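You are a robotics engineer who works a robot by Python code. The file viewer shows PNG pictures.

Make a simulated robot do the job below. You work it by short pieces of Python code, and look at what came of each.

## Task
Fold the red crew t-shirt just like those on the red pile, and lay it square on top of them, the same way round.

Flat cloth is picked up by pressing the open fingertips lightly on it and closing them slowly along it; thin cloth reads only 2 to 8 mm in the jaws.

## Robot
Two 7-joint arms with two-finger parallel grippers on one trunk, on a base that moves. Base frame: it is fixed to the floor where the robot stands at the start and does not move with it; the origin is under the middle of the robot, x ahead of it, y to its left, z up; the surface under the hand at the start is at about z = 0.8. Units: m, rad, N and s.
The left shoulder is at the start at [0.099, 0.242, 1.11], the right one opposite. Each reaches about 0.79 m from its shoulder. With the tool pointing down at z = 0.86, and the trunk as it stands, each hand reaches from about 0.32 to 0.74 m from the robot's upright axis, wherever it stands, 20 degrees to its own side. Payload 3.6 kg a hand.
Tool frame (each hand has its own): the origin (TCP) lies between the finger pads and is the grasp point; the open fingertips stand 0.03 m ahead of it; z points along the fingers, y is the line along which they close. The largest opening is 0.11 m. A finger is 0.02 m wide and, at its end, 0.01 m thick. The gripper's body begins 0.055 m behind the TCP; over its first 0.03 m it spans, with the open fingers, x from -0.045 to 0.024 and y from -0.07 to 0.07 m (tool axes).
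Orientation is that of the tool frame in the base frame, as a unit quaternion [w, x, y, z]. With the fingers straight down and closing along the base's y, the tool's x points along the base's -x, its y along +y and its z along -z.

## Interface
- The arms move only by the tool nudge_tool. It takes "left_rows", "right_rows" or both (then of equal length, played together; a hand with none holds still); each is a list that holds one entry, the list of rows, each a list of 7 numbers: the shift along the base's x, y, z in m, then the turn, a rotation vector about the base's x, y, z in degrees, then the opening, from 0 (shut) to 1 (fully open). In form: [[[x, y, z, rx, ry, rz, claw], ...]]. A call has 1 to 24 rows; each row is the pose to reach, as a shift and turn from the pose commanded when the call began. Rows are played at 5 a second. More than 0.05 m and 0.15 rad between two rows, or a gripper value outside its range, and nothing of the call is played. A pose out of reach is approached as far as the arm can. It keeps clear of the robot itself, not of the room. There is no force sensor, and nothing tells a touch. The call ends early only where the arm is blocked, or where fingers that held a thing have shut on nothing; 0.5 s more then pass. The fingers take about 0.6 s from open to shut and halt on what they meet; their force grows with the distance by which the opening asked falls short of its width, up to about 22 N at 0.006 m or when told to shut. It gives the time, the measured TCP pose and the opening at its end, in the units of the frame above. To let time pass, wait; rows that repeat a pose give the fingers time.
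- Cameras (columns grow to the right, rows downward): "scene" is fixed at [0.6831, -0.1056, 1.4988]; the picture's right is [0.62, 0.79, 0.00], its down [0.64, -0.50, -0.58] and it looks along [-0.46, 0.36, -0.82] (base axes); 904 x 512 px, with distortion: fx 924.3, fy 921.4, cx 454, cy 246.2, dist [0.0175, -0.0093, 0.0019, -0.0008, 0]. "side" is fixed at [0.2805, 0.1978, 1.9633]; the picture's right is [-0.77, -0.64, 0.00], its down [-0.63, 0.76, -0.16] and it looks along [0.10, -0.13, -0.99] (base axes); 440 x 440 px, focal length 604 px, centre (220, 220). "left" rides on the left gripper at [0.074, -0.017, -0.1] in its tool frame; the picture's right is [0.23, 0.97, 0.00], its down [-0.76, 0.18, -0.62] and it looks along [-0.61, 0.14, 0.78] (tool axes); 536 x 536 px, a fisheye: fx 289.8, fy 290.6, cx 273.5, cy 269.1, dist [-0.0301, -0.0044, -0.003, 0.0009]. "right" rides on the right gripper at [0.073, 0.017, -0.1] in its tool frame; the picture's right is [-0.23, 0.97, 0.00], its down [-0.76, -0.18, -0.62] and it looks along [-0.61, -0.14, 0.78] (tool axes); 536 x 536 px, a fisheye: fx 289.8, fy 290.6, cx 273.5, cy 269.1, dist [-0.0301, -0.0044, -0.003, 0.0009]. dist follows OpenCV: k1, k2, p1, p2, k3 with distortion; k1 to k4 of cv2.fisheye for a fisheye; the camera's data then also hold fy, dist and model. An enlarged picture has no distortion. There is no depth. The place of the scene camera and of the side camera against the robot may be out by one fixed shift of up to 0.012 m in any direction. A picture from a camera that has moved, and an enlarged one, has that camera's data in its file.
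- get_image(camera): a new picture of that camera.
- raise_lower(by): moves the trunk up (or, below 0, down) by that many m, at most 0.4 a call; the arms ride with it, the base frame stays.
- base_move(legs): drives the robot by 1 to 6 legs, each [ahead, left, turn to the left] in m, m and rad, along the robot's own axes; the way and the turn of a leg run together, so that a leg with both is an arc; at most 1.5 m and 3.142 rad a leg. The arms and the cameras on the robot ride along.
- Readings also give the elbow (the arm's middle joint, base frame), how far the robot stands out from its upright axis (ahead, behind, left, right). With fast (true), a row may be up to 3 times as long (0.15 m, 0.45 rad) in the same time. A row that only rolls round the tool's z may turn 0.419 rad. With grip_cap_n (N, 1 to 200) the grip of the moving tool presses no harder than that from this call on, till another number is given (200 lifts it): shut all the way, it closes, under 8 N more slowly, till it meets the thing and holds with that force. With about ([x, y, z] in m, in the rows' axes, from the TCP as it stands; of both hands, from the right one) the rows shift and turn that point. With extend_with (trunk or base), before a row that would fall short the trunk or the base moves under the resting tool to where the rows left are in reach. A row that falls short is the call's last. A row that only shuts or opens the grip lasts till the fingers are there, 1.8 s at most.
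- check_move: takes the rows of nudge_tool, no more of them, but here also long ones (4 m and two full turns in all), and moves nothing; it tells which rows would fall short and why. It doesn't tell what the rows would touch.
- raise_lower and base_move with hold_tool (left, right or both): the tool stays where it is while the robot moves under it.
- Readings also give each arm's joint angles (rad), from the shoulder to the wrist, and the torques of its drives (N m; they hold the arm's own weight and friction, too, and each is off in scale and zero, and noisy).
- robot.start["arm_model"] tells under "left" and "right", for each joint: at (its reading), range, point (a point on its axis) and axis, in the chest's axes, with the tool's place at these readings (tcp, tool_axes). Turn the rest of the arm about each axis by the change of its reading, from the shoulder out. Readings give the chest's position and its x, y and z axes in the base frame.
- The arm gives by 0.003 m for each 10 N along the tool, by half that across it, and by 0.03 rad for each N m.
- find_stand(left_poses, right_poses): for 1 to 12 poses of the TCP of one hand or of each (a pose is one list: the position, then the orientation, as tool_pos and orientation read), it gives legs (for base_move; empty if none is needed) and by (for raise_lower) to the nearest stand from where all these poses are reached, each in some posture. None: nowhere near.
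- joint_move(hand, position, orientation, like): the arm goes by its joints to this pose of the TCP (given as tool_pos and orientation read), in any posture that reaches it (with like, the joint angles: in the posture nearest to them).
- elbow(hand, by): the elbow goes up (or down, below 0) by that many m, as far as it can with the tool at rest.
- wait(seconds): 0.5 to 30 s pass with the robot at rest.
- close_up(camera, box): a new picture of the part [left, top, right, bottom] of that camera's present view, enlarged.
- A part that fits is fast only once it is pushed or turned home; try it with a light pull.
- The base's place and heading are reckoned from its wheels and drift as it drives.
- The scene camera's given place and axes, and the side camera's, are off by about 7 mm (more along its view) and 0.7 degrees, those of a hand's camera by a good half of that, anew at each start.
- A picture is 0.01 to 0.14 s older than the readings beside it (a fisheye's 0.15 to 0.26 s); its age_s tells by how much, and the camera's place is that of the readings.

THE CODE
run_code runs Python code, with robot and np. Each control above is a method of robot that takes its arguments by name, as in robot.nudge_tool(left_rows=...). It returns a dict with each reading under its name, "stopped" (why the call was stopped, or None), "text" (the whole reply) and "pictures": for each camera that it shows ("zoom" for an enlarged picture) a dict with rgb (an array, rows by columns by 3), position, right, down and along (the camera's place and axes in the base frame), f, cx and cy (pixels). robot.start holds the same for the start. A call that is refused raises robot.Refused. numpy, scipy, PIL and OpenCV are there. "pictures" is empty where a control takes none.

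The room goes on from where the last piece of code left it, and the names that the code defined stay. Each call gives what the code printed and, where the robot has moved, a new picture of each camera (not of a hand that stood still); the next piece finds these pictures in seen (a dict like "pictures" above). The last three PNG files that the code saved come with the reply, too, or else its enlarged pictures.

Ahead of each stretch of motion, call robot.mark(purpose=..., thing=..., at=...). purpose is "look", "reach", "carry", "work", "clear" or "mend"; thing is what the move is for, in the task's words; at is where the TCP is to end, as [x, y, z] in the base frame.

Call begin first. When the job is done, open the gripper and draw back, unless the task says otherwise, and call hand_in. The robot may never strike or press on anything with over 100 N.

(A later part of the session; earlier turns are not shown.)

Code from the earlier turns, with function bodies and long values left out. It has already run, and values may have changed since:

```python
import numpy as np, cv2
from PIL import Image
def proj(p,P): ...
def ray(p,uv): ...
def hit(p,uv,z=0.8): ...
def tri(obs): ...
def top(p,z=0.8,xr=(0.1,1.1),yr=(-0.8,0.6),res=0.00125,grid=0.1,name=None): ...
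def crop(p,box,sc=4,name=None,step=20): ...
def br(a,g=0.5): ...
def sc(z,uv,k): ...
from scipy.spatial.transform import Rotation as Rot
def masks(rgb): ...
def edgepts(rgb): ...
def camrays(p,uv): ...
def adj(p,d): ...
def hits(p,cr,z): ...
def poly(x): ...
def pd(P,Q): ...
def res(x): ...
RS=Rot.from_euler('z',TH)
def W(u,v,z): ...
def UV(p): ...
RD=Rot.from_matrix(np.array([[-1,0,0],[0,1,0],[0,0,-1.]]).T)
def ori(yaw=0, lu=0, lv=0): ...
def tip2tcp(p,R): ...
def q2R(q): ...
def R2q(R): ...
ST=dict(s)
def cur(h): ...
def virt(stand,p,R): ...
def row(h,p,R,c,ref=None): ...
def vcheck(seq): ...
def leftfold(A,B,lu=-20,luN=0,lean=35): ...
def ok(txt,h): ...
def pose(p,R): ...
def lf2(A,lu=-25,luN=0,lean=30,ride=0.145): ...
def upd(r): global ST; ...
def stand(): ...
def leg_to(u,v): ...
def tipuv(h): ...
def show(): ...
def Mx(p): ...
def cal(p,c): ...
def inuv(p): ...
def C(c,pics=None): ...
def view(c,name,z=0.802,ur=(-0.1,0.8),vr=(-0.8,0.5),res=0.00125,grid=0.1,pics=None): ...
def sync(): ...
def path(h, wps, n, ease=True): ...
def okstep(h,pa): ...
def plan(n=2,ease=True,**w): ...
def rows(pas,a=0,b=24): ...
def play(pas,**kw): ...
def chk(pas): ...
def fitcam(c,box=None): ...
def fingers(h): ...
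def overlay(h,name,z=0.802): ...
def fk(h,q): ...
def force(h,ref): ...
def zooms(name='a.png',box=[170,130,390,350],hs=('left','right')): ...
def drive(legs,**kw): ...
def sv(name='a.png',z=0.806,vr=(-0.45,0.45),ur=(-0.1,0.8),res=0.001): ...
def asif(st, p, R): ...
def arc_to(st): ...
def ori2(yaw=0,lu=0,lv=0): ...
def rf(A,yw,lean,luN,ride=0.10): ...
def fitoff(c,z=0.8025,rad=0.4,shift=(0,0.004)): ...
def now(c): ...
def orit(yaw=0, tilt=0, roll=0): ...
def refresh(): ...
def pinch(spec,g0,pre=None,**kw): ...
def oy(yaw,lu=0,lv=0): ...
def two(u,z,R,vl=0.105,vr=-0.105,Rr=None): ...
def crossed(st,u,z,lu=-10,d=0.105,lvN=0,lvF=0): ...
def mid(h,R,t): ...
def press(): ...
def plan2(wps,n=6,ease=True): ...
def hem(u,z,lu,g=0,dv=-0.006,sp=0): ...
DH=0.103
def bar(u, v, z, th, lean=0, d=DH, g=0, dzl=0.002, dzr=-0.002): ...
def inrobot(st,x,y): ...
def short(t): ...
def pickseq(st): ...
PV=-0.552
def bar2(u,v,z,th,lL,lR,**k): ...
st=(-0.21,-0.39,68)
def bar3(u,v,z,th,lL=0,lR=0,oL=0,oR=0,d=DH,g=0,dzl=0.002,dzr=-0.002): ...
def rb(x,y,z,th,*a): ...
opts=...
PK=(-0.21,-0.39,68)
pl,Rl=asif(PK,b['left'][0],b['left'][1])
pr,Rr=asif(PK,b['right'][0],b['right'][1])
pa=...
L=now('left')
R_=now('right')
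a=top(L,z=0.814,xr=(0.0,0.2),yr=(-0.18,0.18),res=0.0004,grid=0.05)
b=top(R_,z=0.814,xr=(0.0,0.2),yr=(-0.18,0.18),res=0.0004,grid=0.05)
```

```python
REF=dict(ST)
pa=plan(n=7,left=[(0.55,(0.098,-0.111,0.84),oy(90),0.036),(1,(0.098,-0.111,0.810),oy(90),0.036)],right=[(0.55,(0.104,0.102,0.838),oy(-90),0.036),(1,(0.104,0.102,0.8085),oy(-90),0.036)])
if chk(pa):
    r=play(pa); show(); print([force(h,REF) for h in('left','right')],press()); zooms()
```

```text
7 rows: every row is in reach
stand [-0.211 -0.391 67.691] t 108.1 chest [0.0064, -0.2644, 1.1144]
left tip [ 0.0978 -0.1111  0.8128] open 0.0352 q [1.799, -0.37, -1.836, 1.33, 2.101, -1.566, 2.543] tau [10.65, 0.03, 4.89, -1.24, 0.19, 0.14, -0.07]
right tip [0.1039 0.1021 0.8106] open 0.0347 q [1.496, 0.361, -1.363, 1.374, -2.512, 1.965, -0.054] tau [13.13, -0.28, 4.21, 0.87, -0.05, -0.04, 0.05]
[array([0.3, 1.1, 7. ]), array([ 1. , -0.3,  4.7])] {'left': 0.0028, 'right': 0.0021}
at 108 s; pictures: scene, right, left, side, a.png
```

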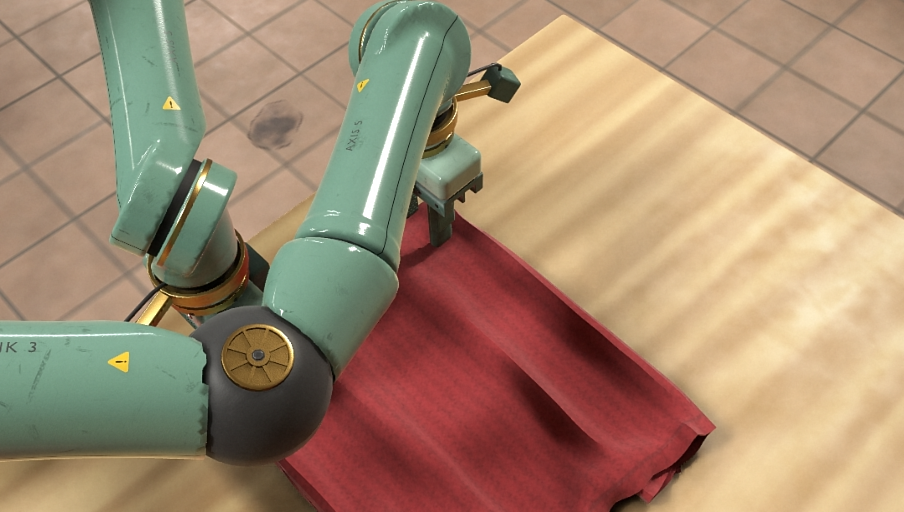

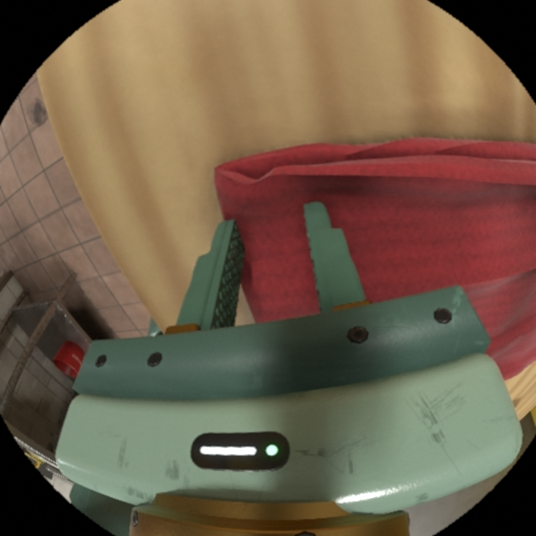

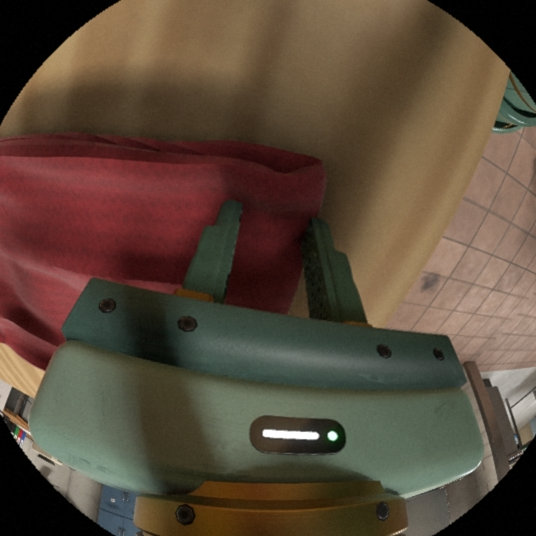

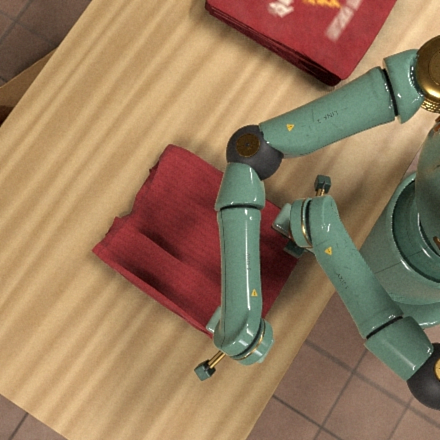

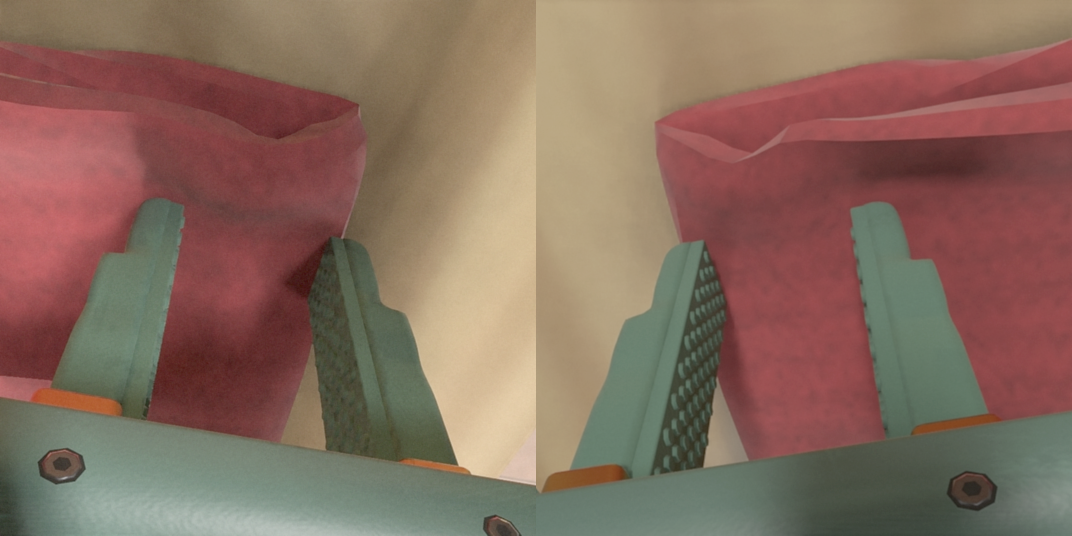

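```python
r=pinch({'left':(0.013,0,0),'right':(0.013,0,0)},0.036,pre={'left':0.0,'right':-0.0007}); show(); print([force(h,REF) for h in('left','right')],press()); zooms()
```

```text
stand [-0.211 -0.391 67.691] t 110.6 chest [0.0061, -0.2642, 1.1142]
left tip [ 0.1096 -0.1113  0.812 ] open 0.0032 q [1.787, -0.412, -1.833, 1.251, 2.115, -1.581, 2.515] tau [10.32, -0.3, 5.26, -1.02, 0.07, 0.43, -0.12]
right tip [0.1164 0.1013 0.8095] open 0.0032 q [1.497, 0.384, -1.361, 1.36, -2.494, 1.957, -0.086] tau [14.13, 1.02, 4.65, 0.64, -0.42, -0.25, 0.03]
[array([-1.6,  1.6,  7.9]), array([-0.7, -1. ,  3.3])] {'left': 0.002, 'right': 0.0017}
at 111 s; pictures: scene, right, left, side, a.png
```

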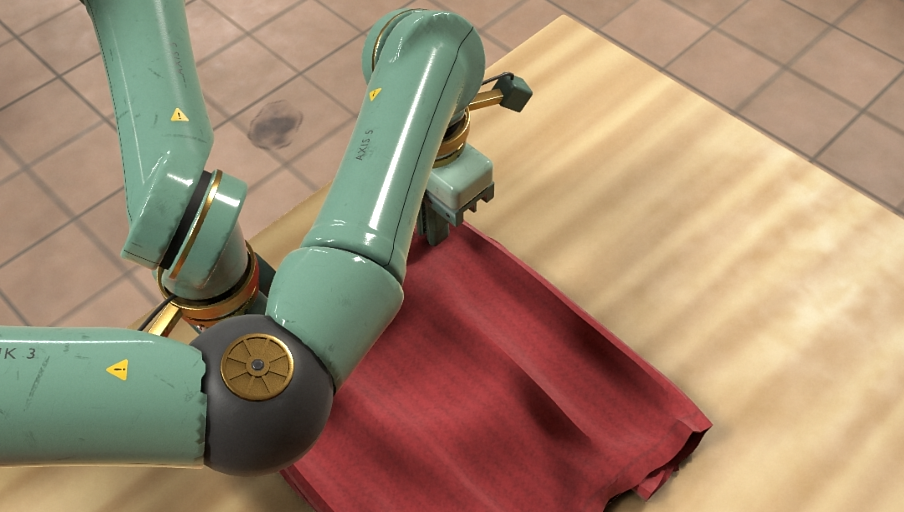

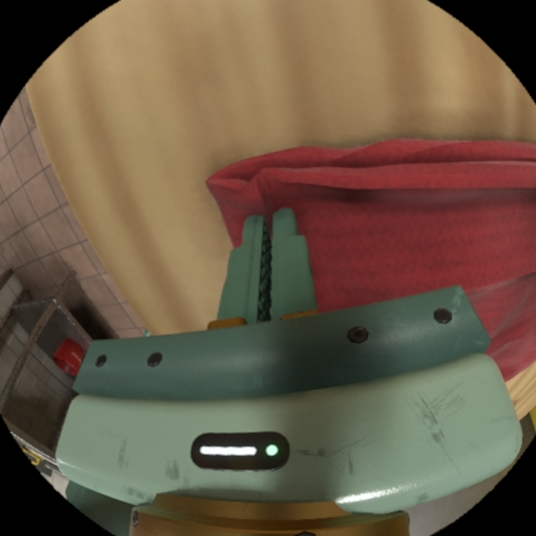

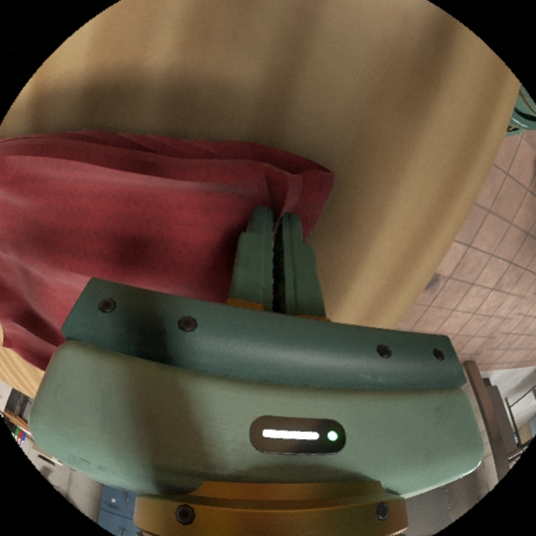

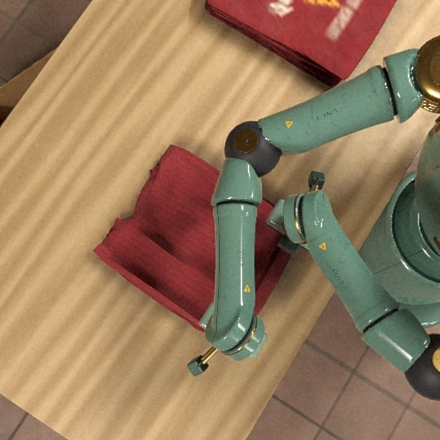

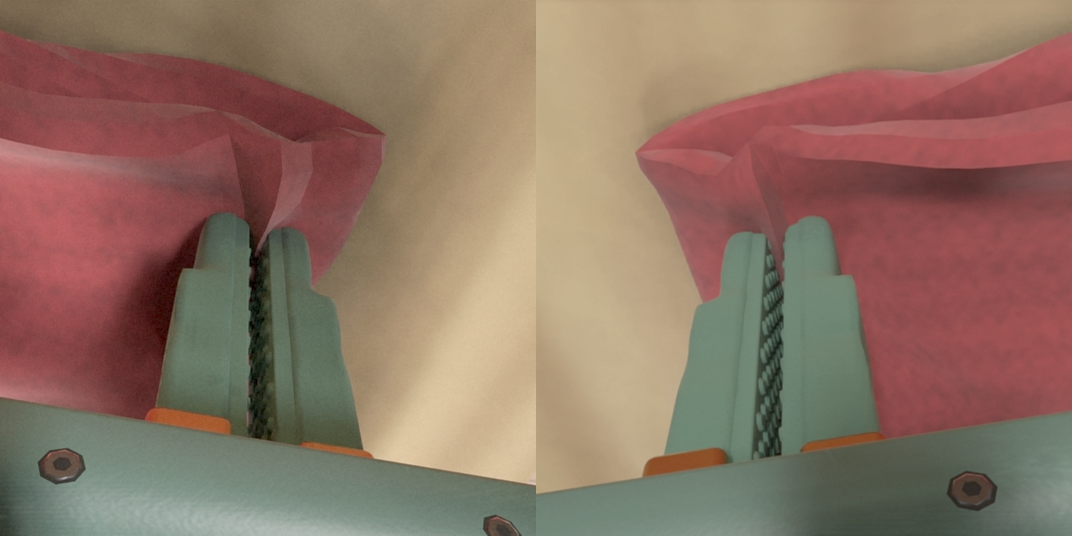

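```python
DH=0.106
def B(u,v,z,th,*a,**k): return bar3(u,v,z,th,*a,d=DH,**k)
def BR(x,y,z,th,*a): return B(*inrobot(stand(),x,y),z,th,*a)
robot.mark(purpose='carry',thing='folded red t-shirt, to the top of the red pile',at=[float(a) for a in W(0.181,PV+0.106,0.90)])
pa=plan2([(0.4,B(0.113,-0.005,0.87,-1,-2,2,1)),(1,B(0.105,0.0,0.965,-6,-6,6,4))],n=9)
if chk(pa):
    r=play(pa); show(); zooms(box=[100,40,460,400])
```

```text
9 rows: every row is in reach
stand [-0.211 -0.391 67.691] t 112.9 chest [0.007, -0.2637, 1.1145]
left tip [ 0.0934 -0.1055  0.9669] open 0.003 q [2.103, -0.262, -1.592, 1.497, 2.297, -1.728, 2.58] tau [12.42, 3.52, 7.17, -2.77, 0.05, 0.08, -0.14]
right tip [0.1169 0.1047 0.9624] open 0.0029 q [1.765, 0.407, -1.286, 1.347, -2.361, 2.211, -0.131] tau [16.52, -0.39, 5.61, 0.05, 0.02, -0.12, 0.04]
at 113 s; pictures: scene, right, left, side, a.png
```

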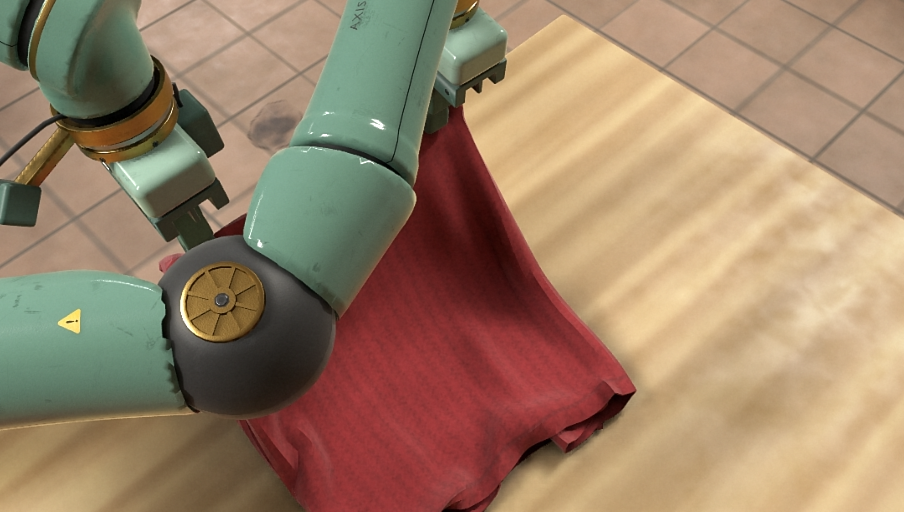

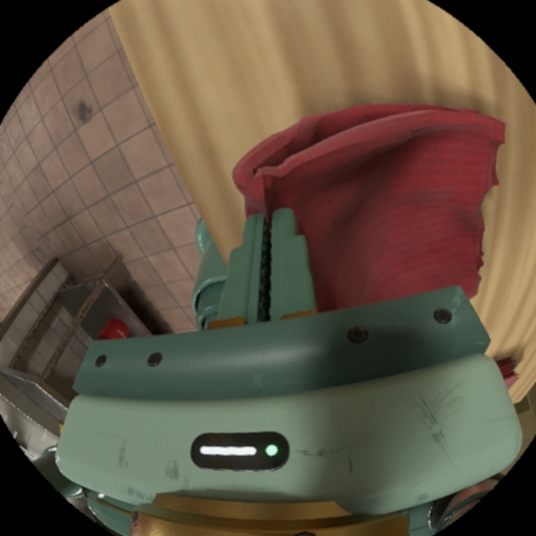

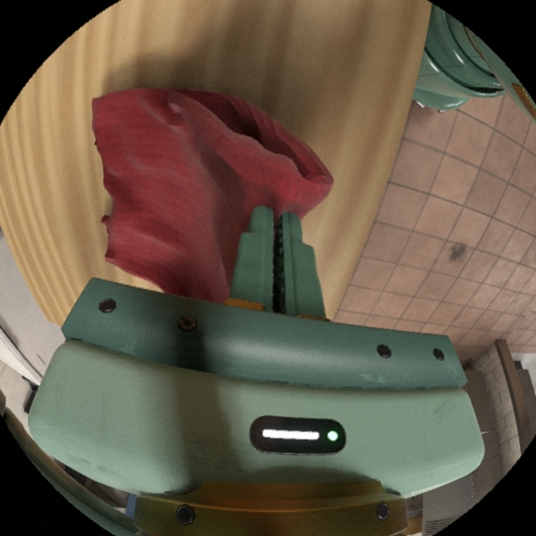

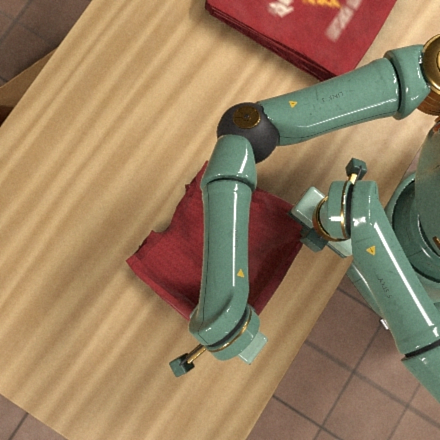

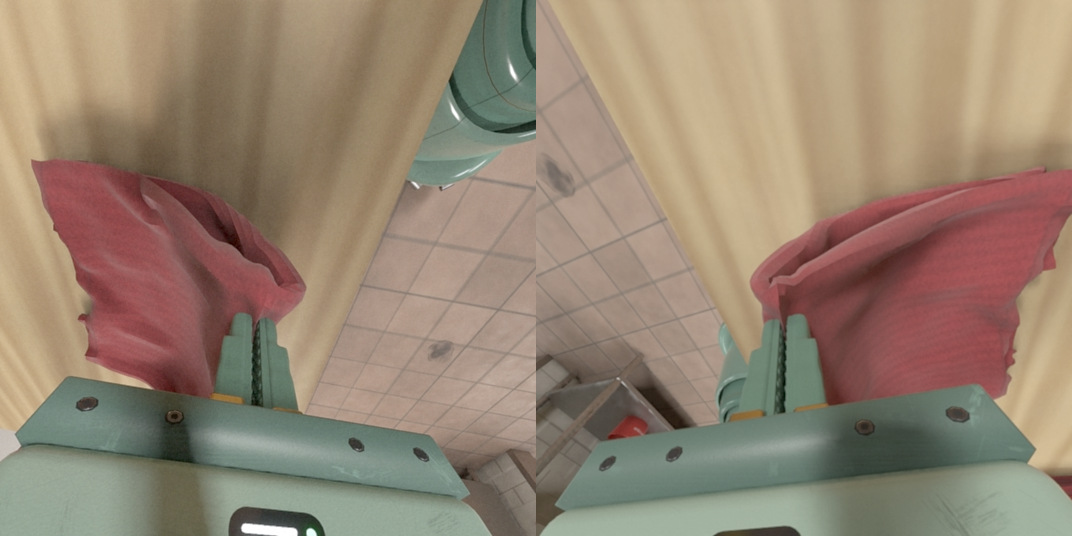

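```python
pa=plan2([(0.4,BR(0.49,-0.125,1.06,-12,-10,10,8)),(1,BR(0.535,-0.095,1.185,-30,-15,20,16))],n=12)
pb=None
if chk(pa):
    r=play(pa); show(); zooms(box=[100,40,460,400])
```

```text
12 rows: every row is in reach
stand [-0.211 -0.391 67.691] t 116.4 chest [0.0066, -0.2634, 1.114]
left tip [ 0.0264 -0.0229  1.1866] open 0.003 q [2.335, 0.11, -1.251, 1.534, 2.539, -2.007, 2.133] tau [12.1, 3.78, 6.37, -3.36, -0.24, 0.25, -0.07]
right tip [0.1326 0.1599 1.1831] open 0.0029 q [2.25, 0.033, -1.344, 0.283, -2.285, 2.464, -0.408] tau [17.03, 0.89, 1.15, 0.53, 0.19, -0.01, 0.11]
at 117 s; pictures: scene, right, left, side, a.png
```

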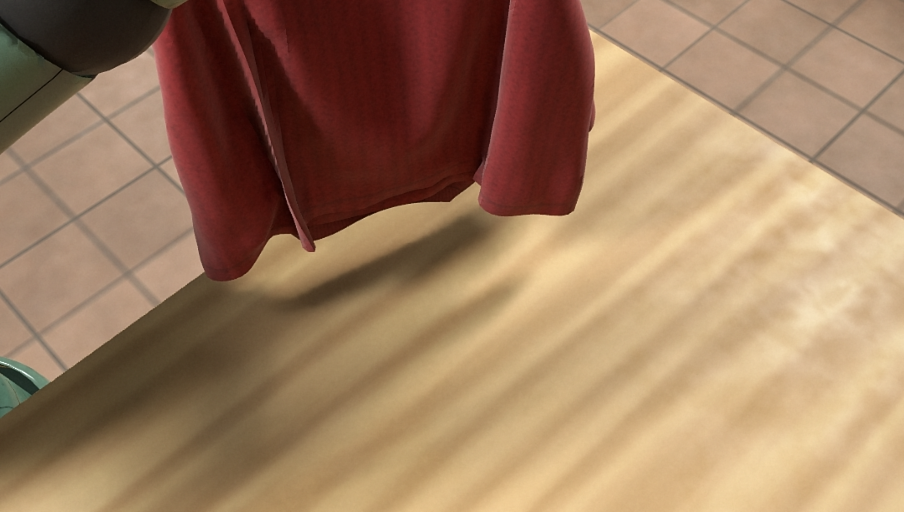

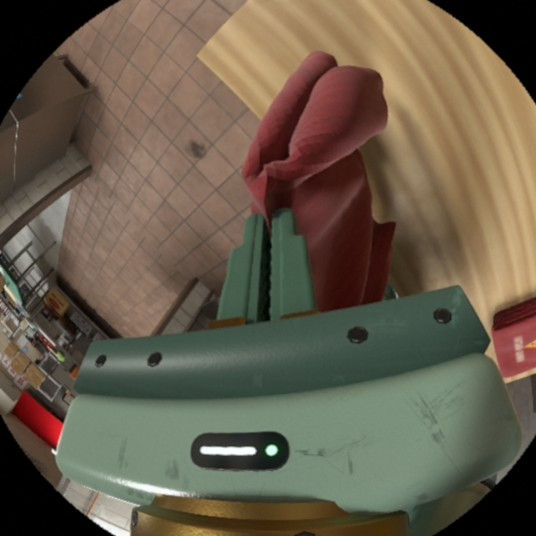

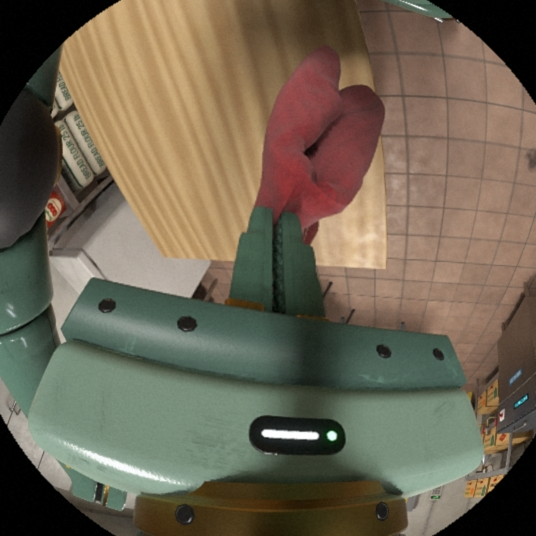

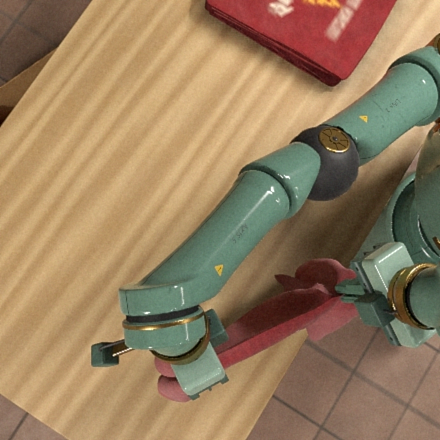

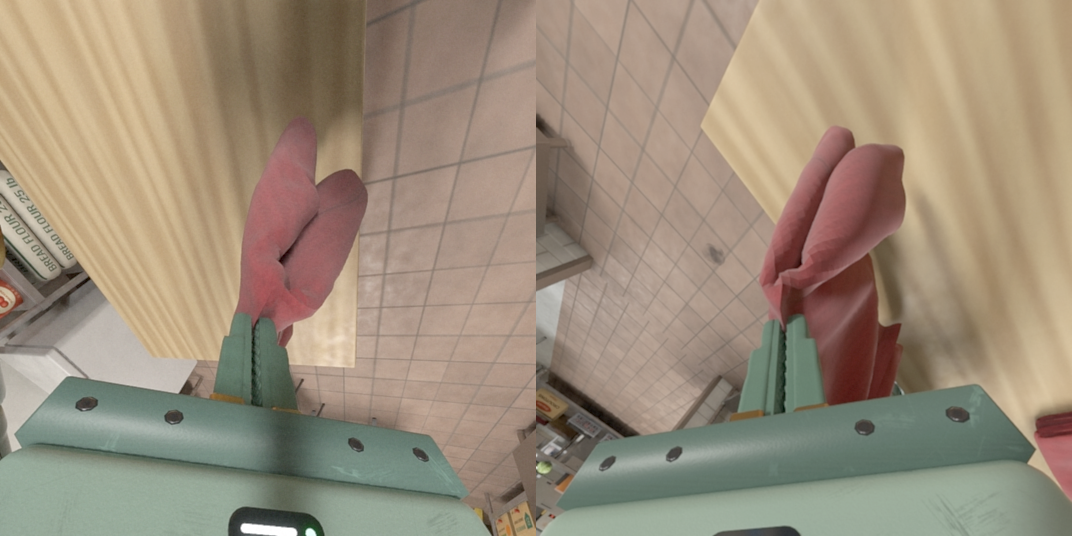

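```python
hd=stand()[2]
wp=[(0.4,BR(0.595,-0.05,1.195,-65,10,30,18)),(0.75,BR(0.635,-0.01,1.21,-95,35,45,12)),(1,BR(0.655,0,1.245,hd-180,55,55,4))]
pa=plan2(wp,n=20)
if chk(pa):
    r=play(pa); show(); zooms(box=[100,40,460,400])
```

```text
20 rows: every row is in reach
stand [-0.211 -0.391 67.691] t 123.5 chest [0.0067, -0.2633, 1.1135]
left tip [-0.0607  0.2559  1.2464] open 0.0027 q [1.93, 0.304, -0.84, 1.527, 1.595, -2.239, 0.052] tau [16.15, 1.0, 5.73, -0.35, -0.57, -0.02, -0.11]
right tip [0.1354 0.1757 1.2427] open 0.0029 q [2.267, 0.417, -1.375, 1.511, -2.592, 1.852, 2.039] tau [13.75, 0.67, 5.38, -2.57, -0.82, -0.69, 0.05]
at 124 s; pictures: scene, right, left, side, a.png
```

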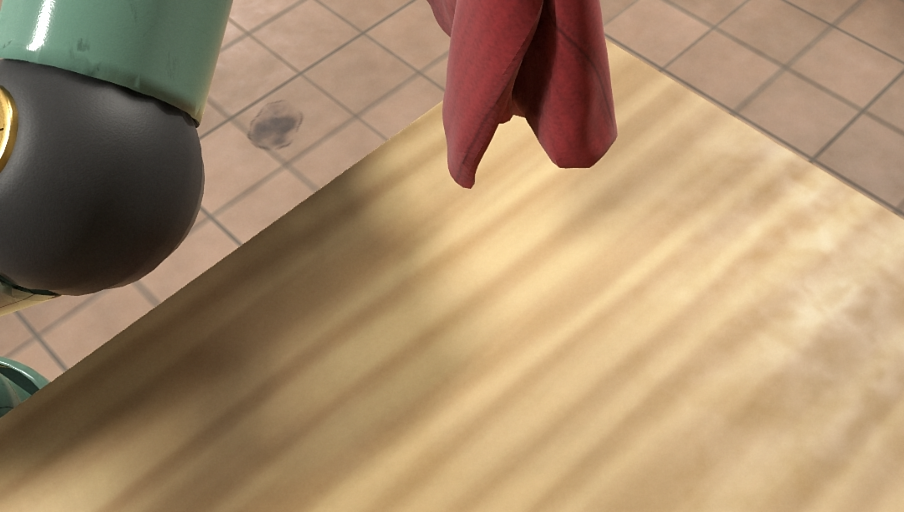

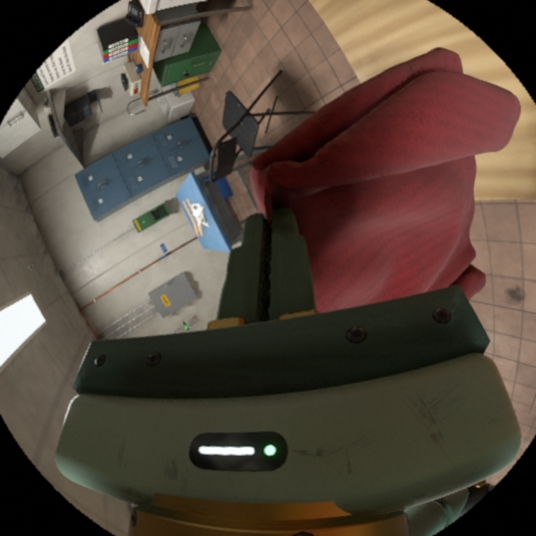

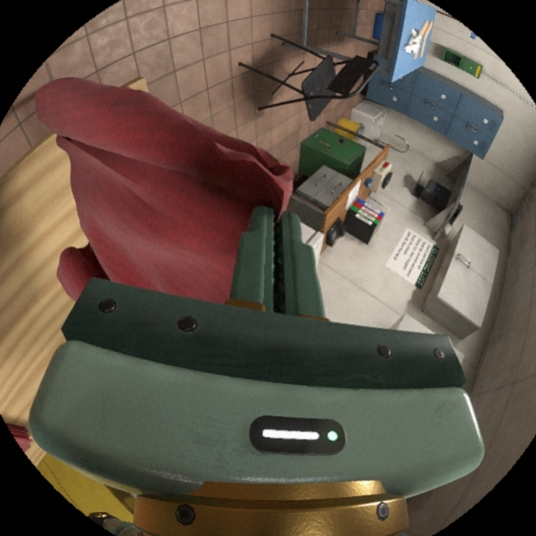

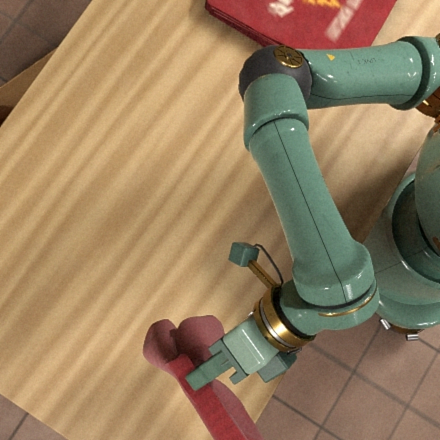

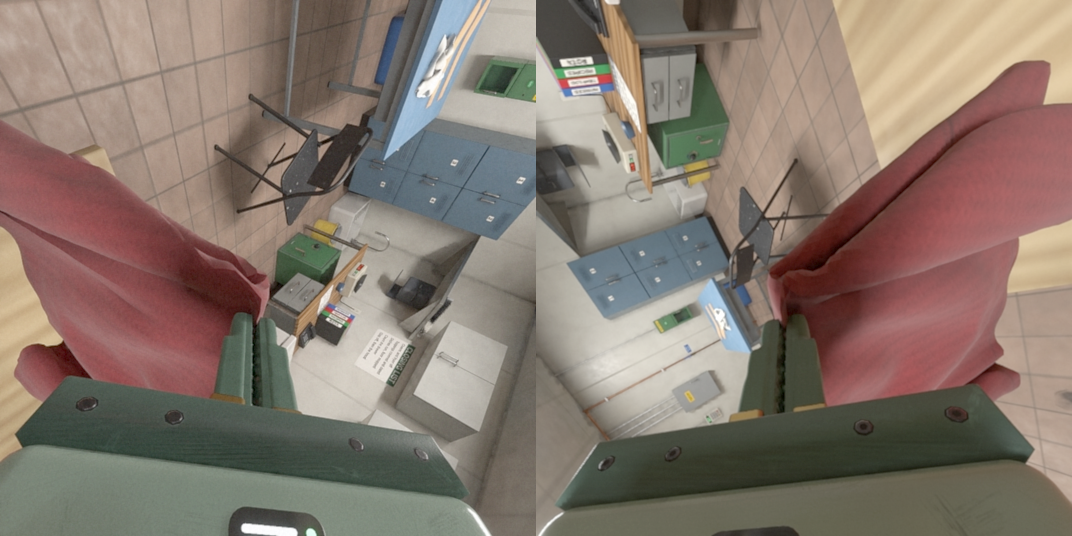

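```python
L=now('left');R_=now('right');S=now('scene');SD=now('side')
print('hem corner',tri([(S,(467,187)),(R_,(520,108))]),tri([(S,(467,187)),(SD,(210,317))]))
print('shoulder',tri([(S,(578,167)),(R_,(447,50))]),tri([(S,(578,167)),(SD,(160,321))]))
Image.fromarray(br(robot.close_up(camera='scene',box=[380,0,680,200])['pictures']['zoom']['rgb'],0.6)).save('a.png')
Image.fromarray(br(robot.close_up(camera='side',box=[120,290,270,440])['pictures']['zoom']['rgb'],0.6)).resize((880,880),Image.BICUBIC).save('b.png')
Image.fromarray(br(np.hstack([robot.close_up(camera='left',box=[20,60,300,340])['pictures']['zoom']['rgb'],robot.close_up(camera='right',box=[240,30,536,326])['pictures']['zoom']['rgb']]),0.6)).save('c.png')
```

```text
hem corner (array([0.14501949, 0.10830671, 0.89828372]), [np.float64(0.003282487503483521), np.float64(0.0032824875034835545)]) (array([0.15536543, 0.10282629, 0.91270874]), [np.float64(0.00022403418432828155), np.float64(0.0002240341843282782)])
shoulder (array([0.22845506, 0.15473542, 0.9555832 ]), [np.float64(0.0022840954548277114), np.float64(0.0022840954548277743)]) (array([0.22330704, 0.15446349, 0.95003424]), [np.float64(0.002527608878009922), np.float64(0.0025276088780099254)])
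at 124 s; pictures: a.png, b.png, c.png
```

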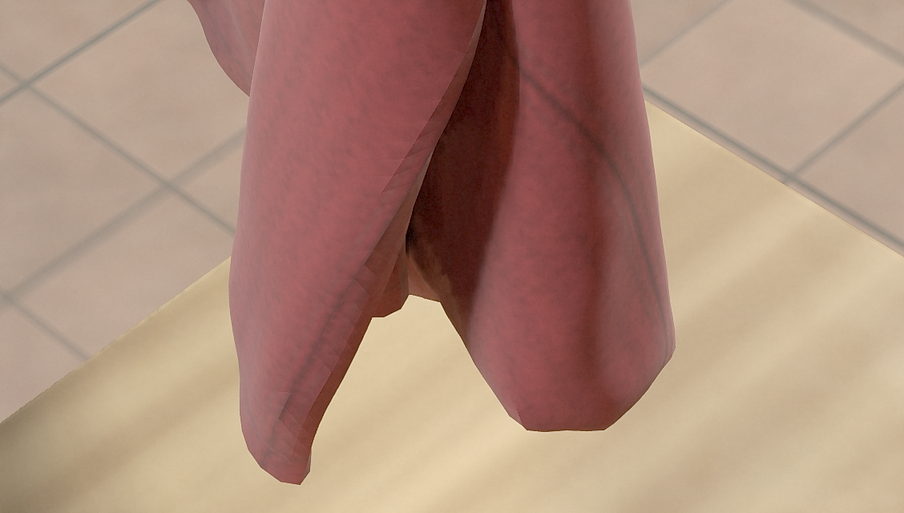

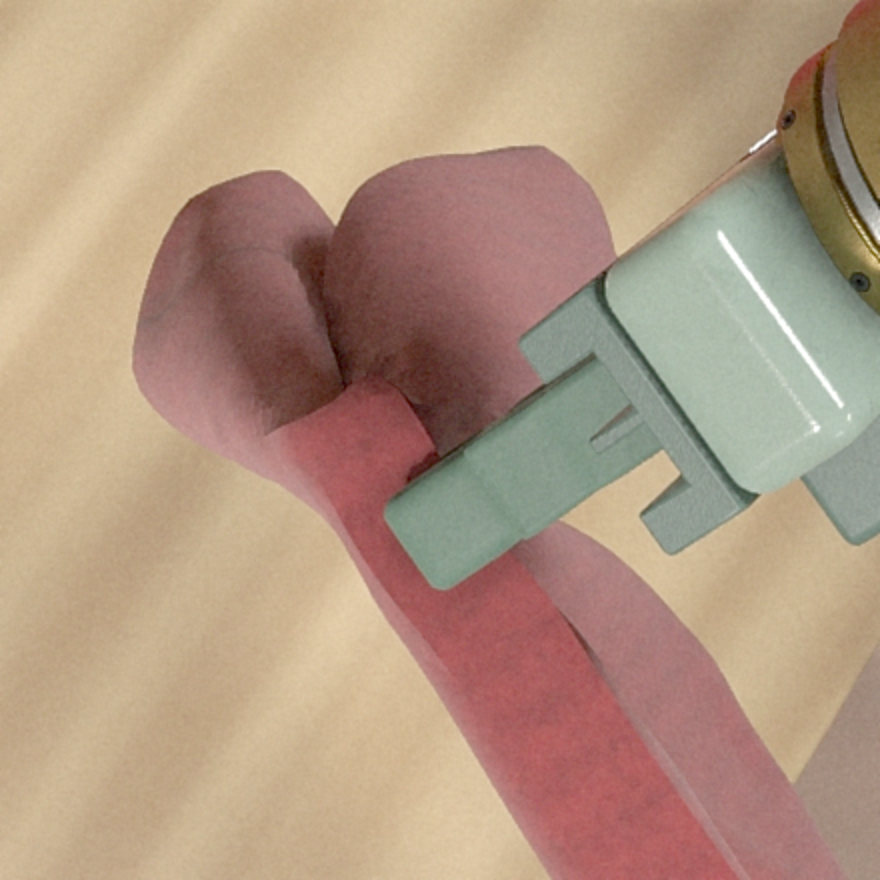

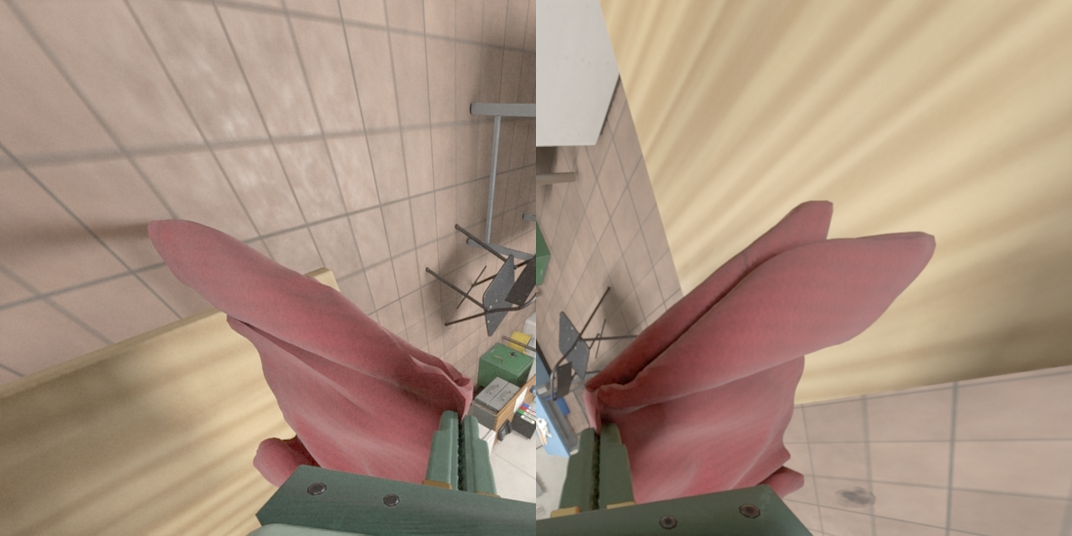

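```python
def Z(c,box):
    return C(c,{c:robot.close_up(camera=c,box=box)['pictures']['zoom']})
zs=Z('scene',[380,0,680,200]); zd=Z('side',[120,290,270,440]); zl=Z('left',[20,60,300,340]); zr=Z('right',[240,30,536,326])
cen=(tipuv('left')+tipuv('right'))/2; hd=stand()[2]
def loc(P): return Rot.from_euler('z',-hd,degrees=True).apply(P-cen).round(3)
for nm,obs in dict(hemtip=[(zs,(298,483)),(zr,(933-536,240)),(zd,(270,73))],hemtip2=[(zs,(298,483)),(zr,(933-536,240))],
   sh=[(zs,(530,430)),(zr,(830-536,203))],sh2=[(zs,(605,430)),(zr,(808-536,203))],sh3=[(zs,(530,430)),(zd,(137,85))],sh4=[(zs,(605,430)),(zd,(95,100))],
   Ltip=[(zl,(150,225)),(zr,(802-536,485))],Lhem=[(zl,(228,318)),(zr,(795-536,455))]).items():
    X,e=tri(obs); print(nm,loc(X),np.round(e,4))
a=br(zs['rgb'],0.6).copy()
for dz in(-0.1,-0.2,-0.25,-0.3,-0.35):
    for x in(-0.05,0,0.05):
        P=[cen+Rot.from_euler('z',hd,degrees=True).apply([x,y,dz]) for y in(-0.14,0.14)]
        q=proj(zs,np.array(P)).astype(int); 
        if x==0: cv2.line(a,tuple(map(int,q[0])),tuple(map(int,q[1])),(0,255,255),1)
        cv2.circle(a,tuple(map(int,q[0])),3,(255,255,0),-1); cv2.putText(a,'%g,%g'%(x,dz),tuple(map(int,q[0]+5)),0,0.4,(0,0,0))
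Image.fromarray(a).save('a.png')
```

```text
hemtip [-0.061 -0.153 -0.331] [0.0031 0.0013 0.0031]
hemtip2 [-0.059 -0.152 -0.334] [0.0016 0.0016]
sh [ 0.003 -0.196 -0.288] [0.0024 0.0024]
sh2 [ 0.024 -0.202 -0.293] [0.0005 0.0005]
sh3 [ 0.002 -0.191 -0.294] [0.0014 0.0014]
sh4 [ 0.026 -0.198 -0.298] [0.0006 0.0006]
Ltip [-0.049  0.143 -0.326] [0.0033 0.0033]
Lhem [-0.028  0.076 -0.306] [0.0047 0.0047]
at 124 s; pictures: a.png
```

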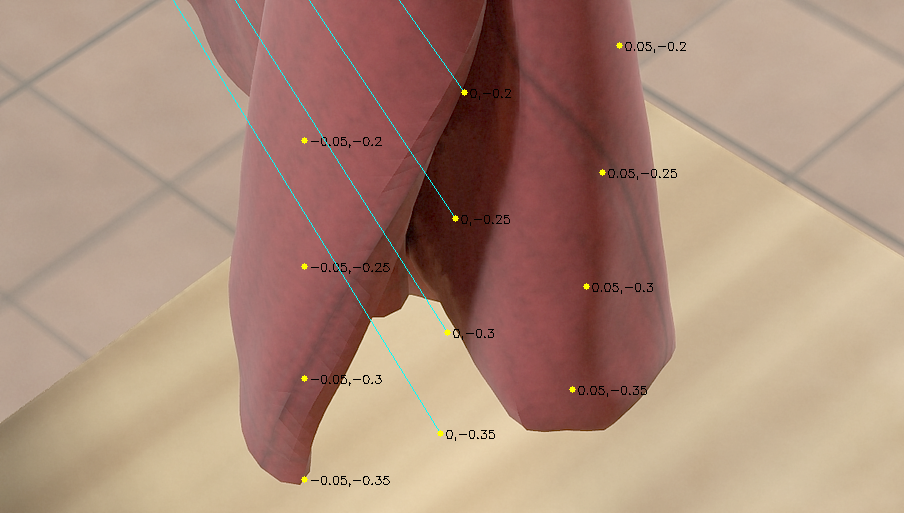

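```python
VC=-0.02
for ur,l0 in[(-0.40,35),(-0.42,40),(-0.44,40)]:
    T=(ur,VC,0)
    seq=[(T,B(-0.01,VC,1.20,-180,l0,l0,8,8)),(T,B(0.03,VC,1.14,-180,l0,l0,6,6)),(T,B(0.12,VC,1.07,-180,30,30,3,3)),(T,B(0.26,VC,0.93,-180,25,25)),(T,B(0.37,VC,0.835,-180,30,30))]
    print(T,short(vcheck(seq)['text']))
```

```text
(-0.4, -0.02, 0) every row is in reach
(-0.42, -0.02, 0) every row is in reach
(-0.44, -0.02, 0) left hand would fall short: row 5 (row 5: the arm is stretched | right hand would fall short: row 5 (row 5: the arm is stretched
at 124 s; pictures: scene, side
```

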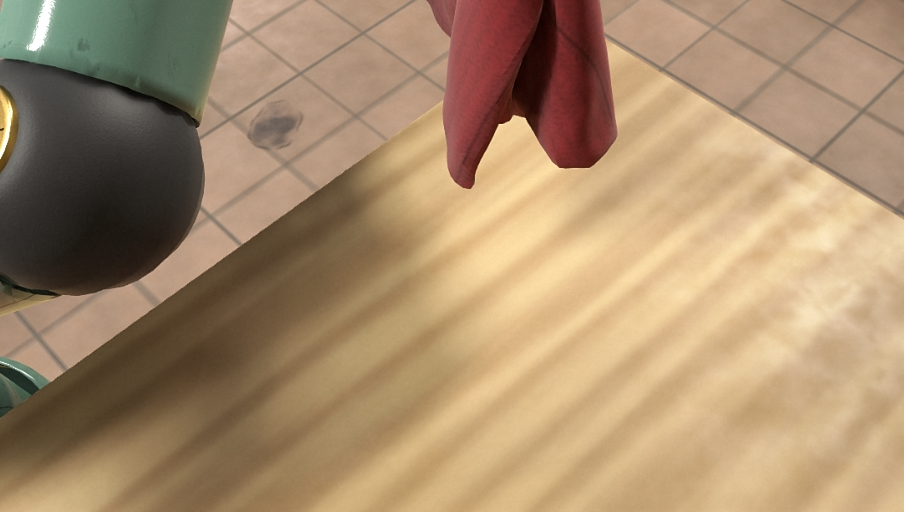

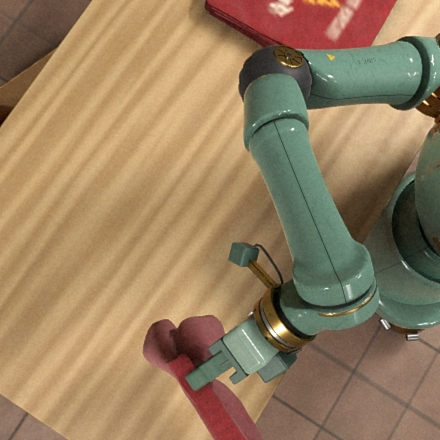

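```python
robot.mark(purpose='mend',thing='red t-shirt, laid on the table to refold the flaps that slid open',at=[float(a) for a in W(0.37,VC+0.106,0.86)])
r=drive([arc_to((-0.40,VC,0))]); show()
```

```text
stand [-0.401 -0.022  0.655] t 127.5 chest [-0.1672, 0.0147, 1.1137]
left tip [0.2522 0.0972 1.2474] open 0.0027 q [1.932, 0.304, -0.84, 1.529, 1.599, -2.243, 0.054] tau [15.68, 1.42, 5.62, -0.13, -0.61, 0.0, -0.09]
right tip [ 0.2562 -0.1144  1.2434] open 0.0027 q [2.271, 0.414, -1.379, 1.51, -2.595, 1.859, 2.044] tau [13.89, 0.25, 5.46, -2.49, -0.81, -0.7, 0.1]
at 128 s; pictures: scene, right, left, side
```

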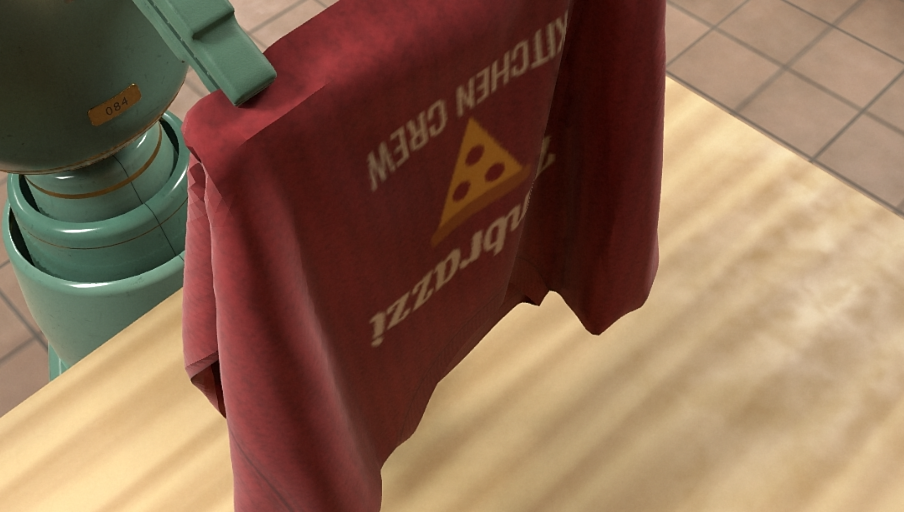

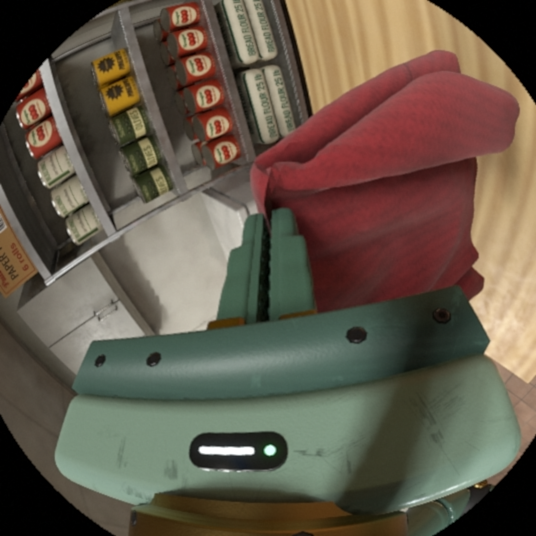

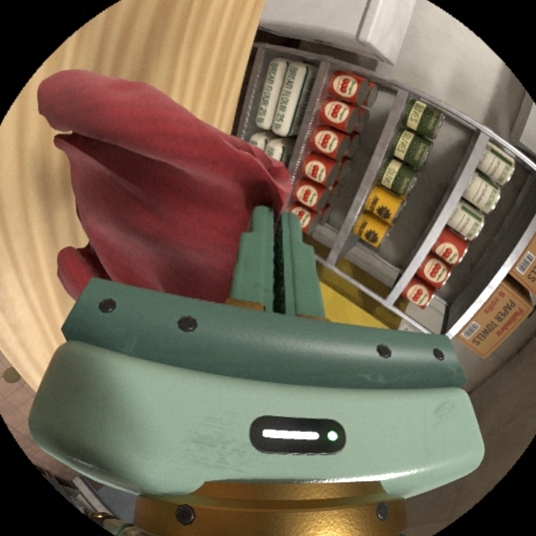

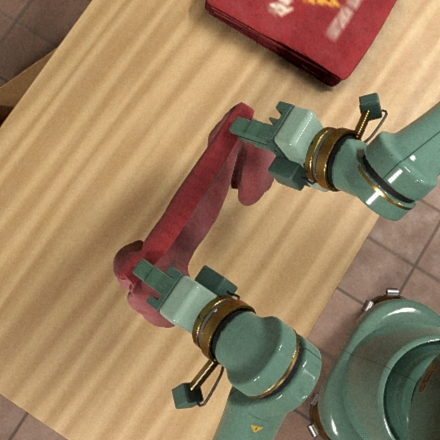

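```python
for u0 in(-0.05,-0.03,-0.01):
    wp=[(0.27,B(u0+0.02,VC,1.215,-180,42,42,8,8)),(0.36,B(u0,VC,1.165,-180,36,36,8,8)),(0.5,B(0.05,VC,1.125,-180,32,32,6,6)),(0.63,B(0.14,VC,1.06,-180,28,28,3,3)),(0.82,B(0.265,VC,0.935,-180,22,22)),(1,B(0.36,VC,0.845,-180,18,18))]
    pa=plan2(wp,n=34,ease=False)
    if chk(pa):
        r=play(pa); show(); sv(z=0.815,ur=(-0.15,0.55),vr=(-0.35,0.35),res=0.0008); break
```

```text
34 rows: left hand would fall short: row 24 (row 24: the arm is stretched; short by 0.011 m and 0.017 rad; the last pose is in reach with the trunk moved by -0.15 m; with extend_with the robot looks for a place from which the rows are in reach)
right hand would fall short: row 24 (row 24: the arm is stretched; short by 0.003 m and 0.0 rad; the last pose is in reach with the trunk moved by -0.15 m; with extend_with the robot looks for a place from which the rows are in reach)
34 rows: left hand would fall short: row 24 (row 24: the arm is stretched; short by 0.011 m and 0.0 rad; the last pose is in reach with the trunk moved by -0.15 m; with extend_with the robot looks for a place from which the rows are in reach)
right hand would fall short: row 24 (row 24: the arm is stretched; short by 0.003 m and 0.0 rad; the last pose is in reach with the trunk moved by -0.15 m; with extend_with the robot looks for a place from which the rows are in reach)
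34 rows: left hand would fall short: row 24 (row 24: the arm is stretched; short by 0.011 m and 0.0 rad; the last pose is in reach with the trunk moved by -0.15 m; with extend_with the robot looks for a place from which the rows are in reach)
right hand would fall short: row 24 (row 24: the arm is stretched; short by 0.003 m and 0.0 rad; the last pose is in reach with the trunk moved by -0.15 m; with extend_with the robot looks for a place from which the rows are in reach)
at 129 s; pictures: scene, side
```

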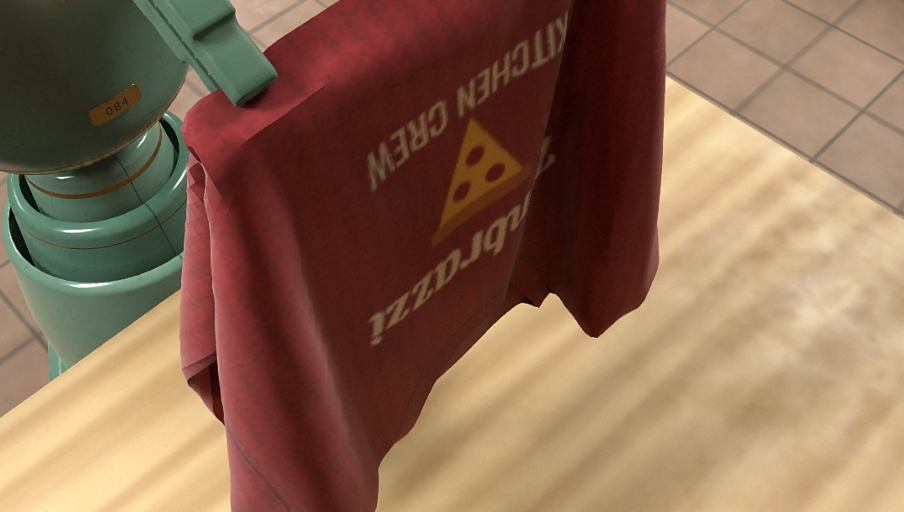

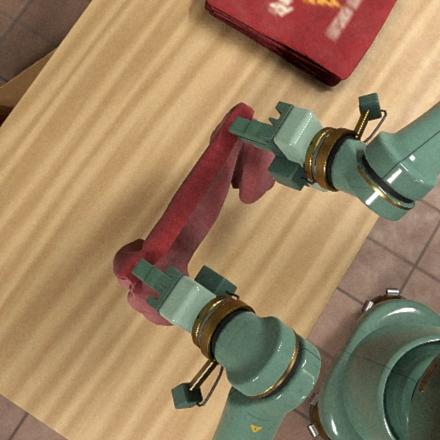

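```python
u0=-0.05
wp=[(0.27,B(u0+0.02,VC,1.215,-180,42,42,8,8)),(0.36,B(u0,VC,1.165,-180,36,36,8,8)),(0.5,B(0.05,VC,1.125,-180,32,32,6,6)),(0.63,B(0.14,VC,1.06,-180,28,28,3,3)),(0.82,B(0.265,VC,0.935,-180,26,26)),(1,B(0.355,VC,0.845,-180,25,25))]
pa=plan2(wp,n=34,ease=False)
if chk(pa):
    r=play(pa); show(); sv(z=0.815,ur=(-0.15,0.55),vr=(-0.35,0.35),res=0.0008)
```

```text
34 rows: every row is in reach
stand [-0.401 -0.022  0.655] t 137.2 chest [-0.1668, 0.0149, 1.1139]
left tip [0.3549 0.0861 0.8468] open 0.0025 q [1.522, 0.037, -1.073, 0.686, 1.234, -1.517, -0.559] tau [19.59, -0.56, 3.91, 2.35, -0.21, 0.17, -0.06]
right tip [ 0.355  -0.1259  0.8425] open 0.0027 q [1.632, 0.147, -1.459, 0.773, -2.417, 1.386, 1.874] tau [18.42, -0.37, 3.86, 0.68, -0.25, -0.41, 0.05]
at 137 s; pictures: scene, right, left, side, a.png
```

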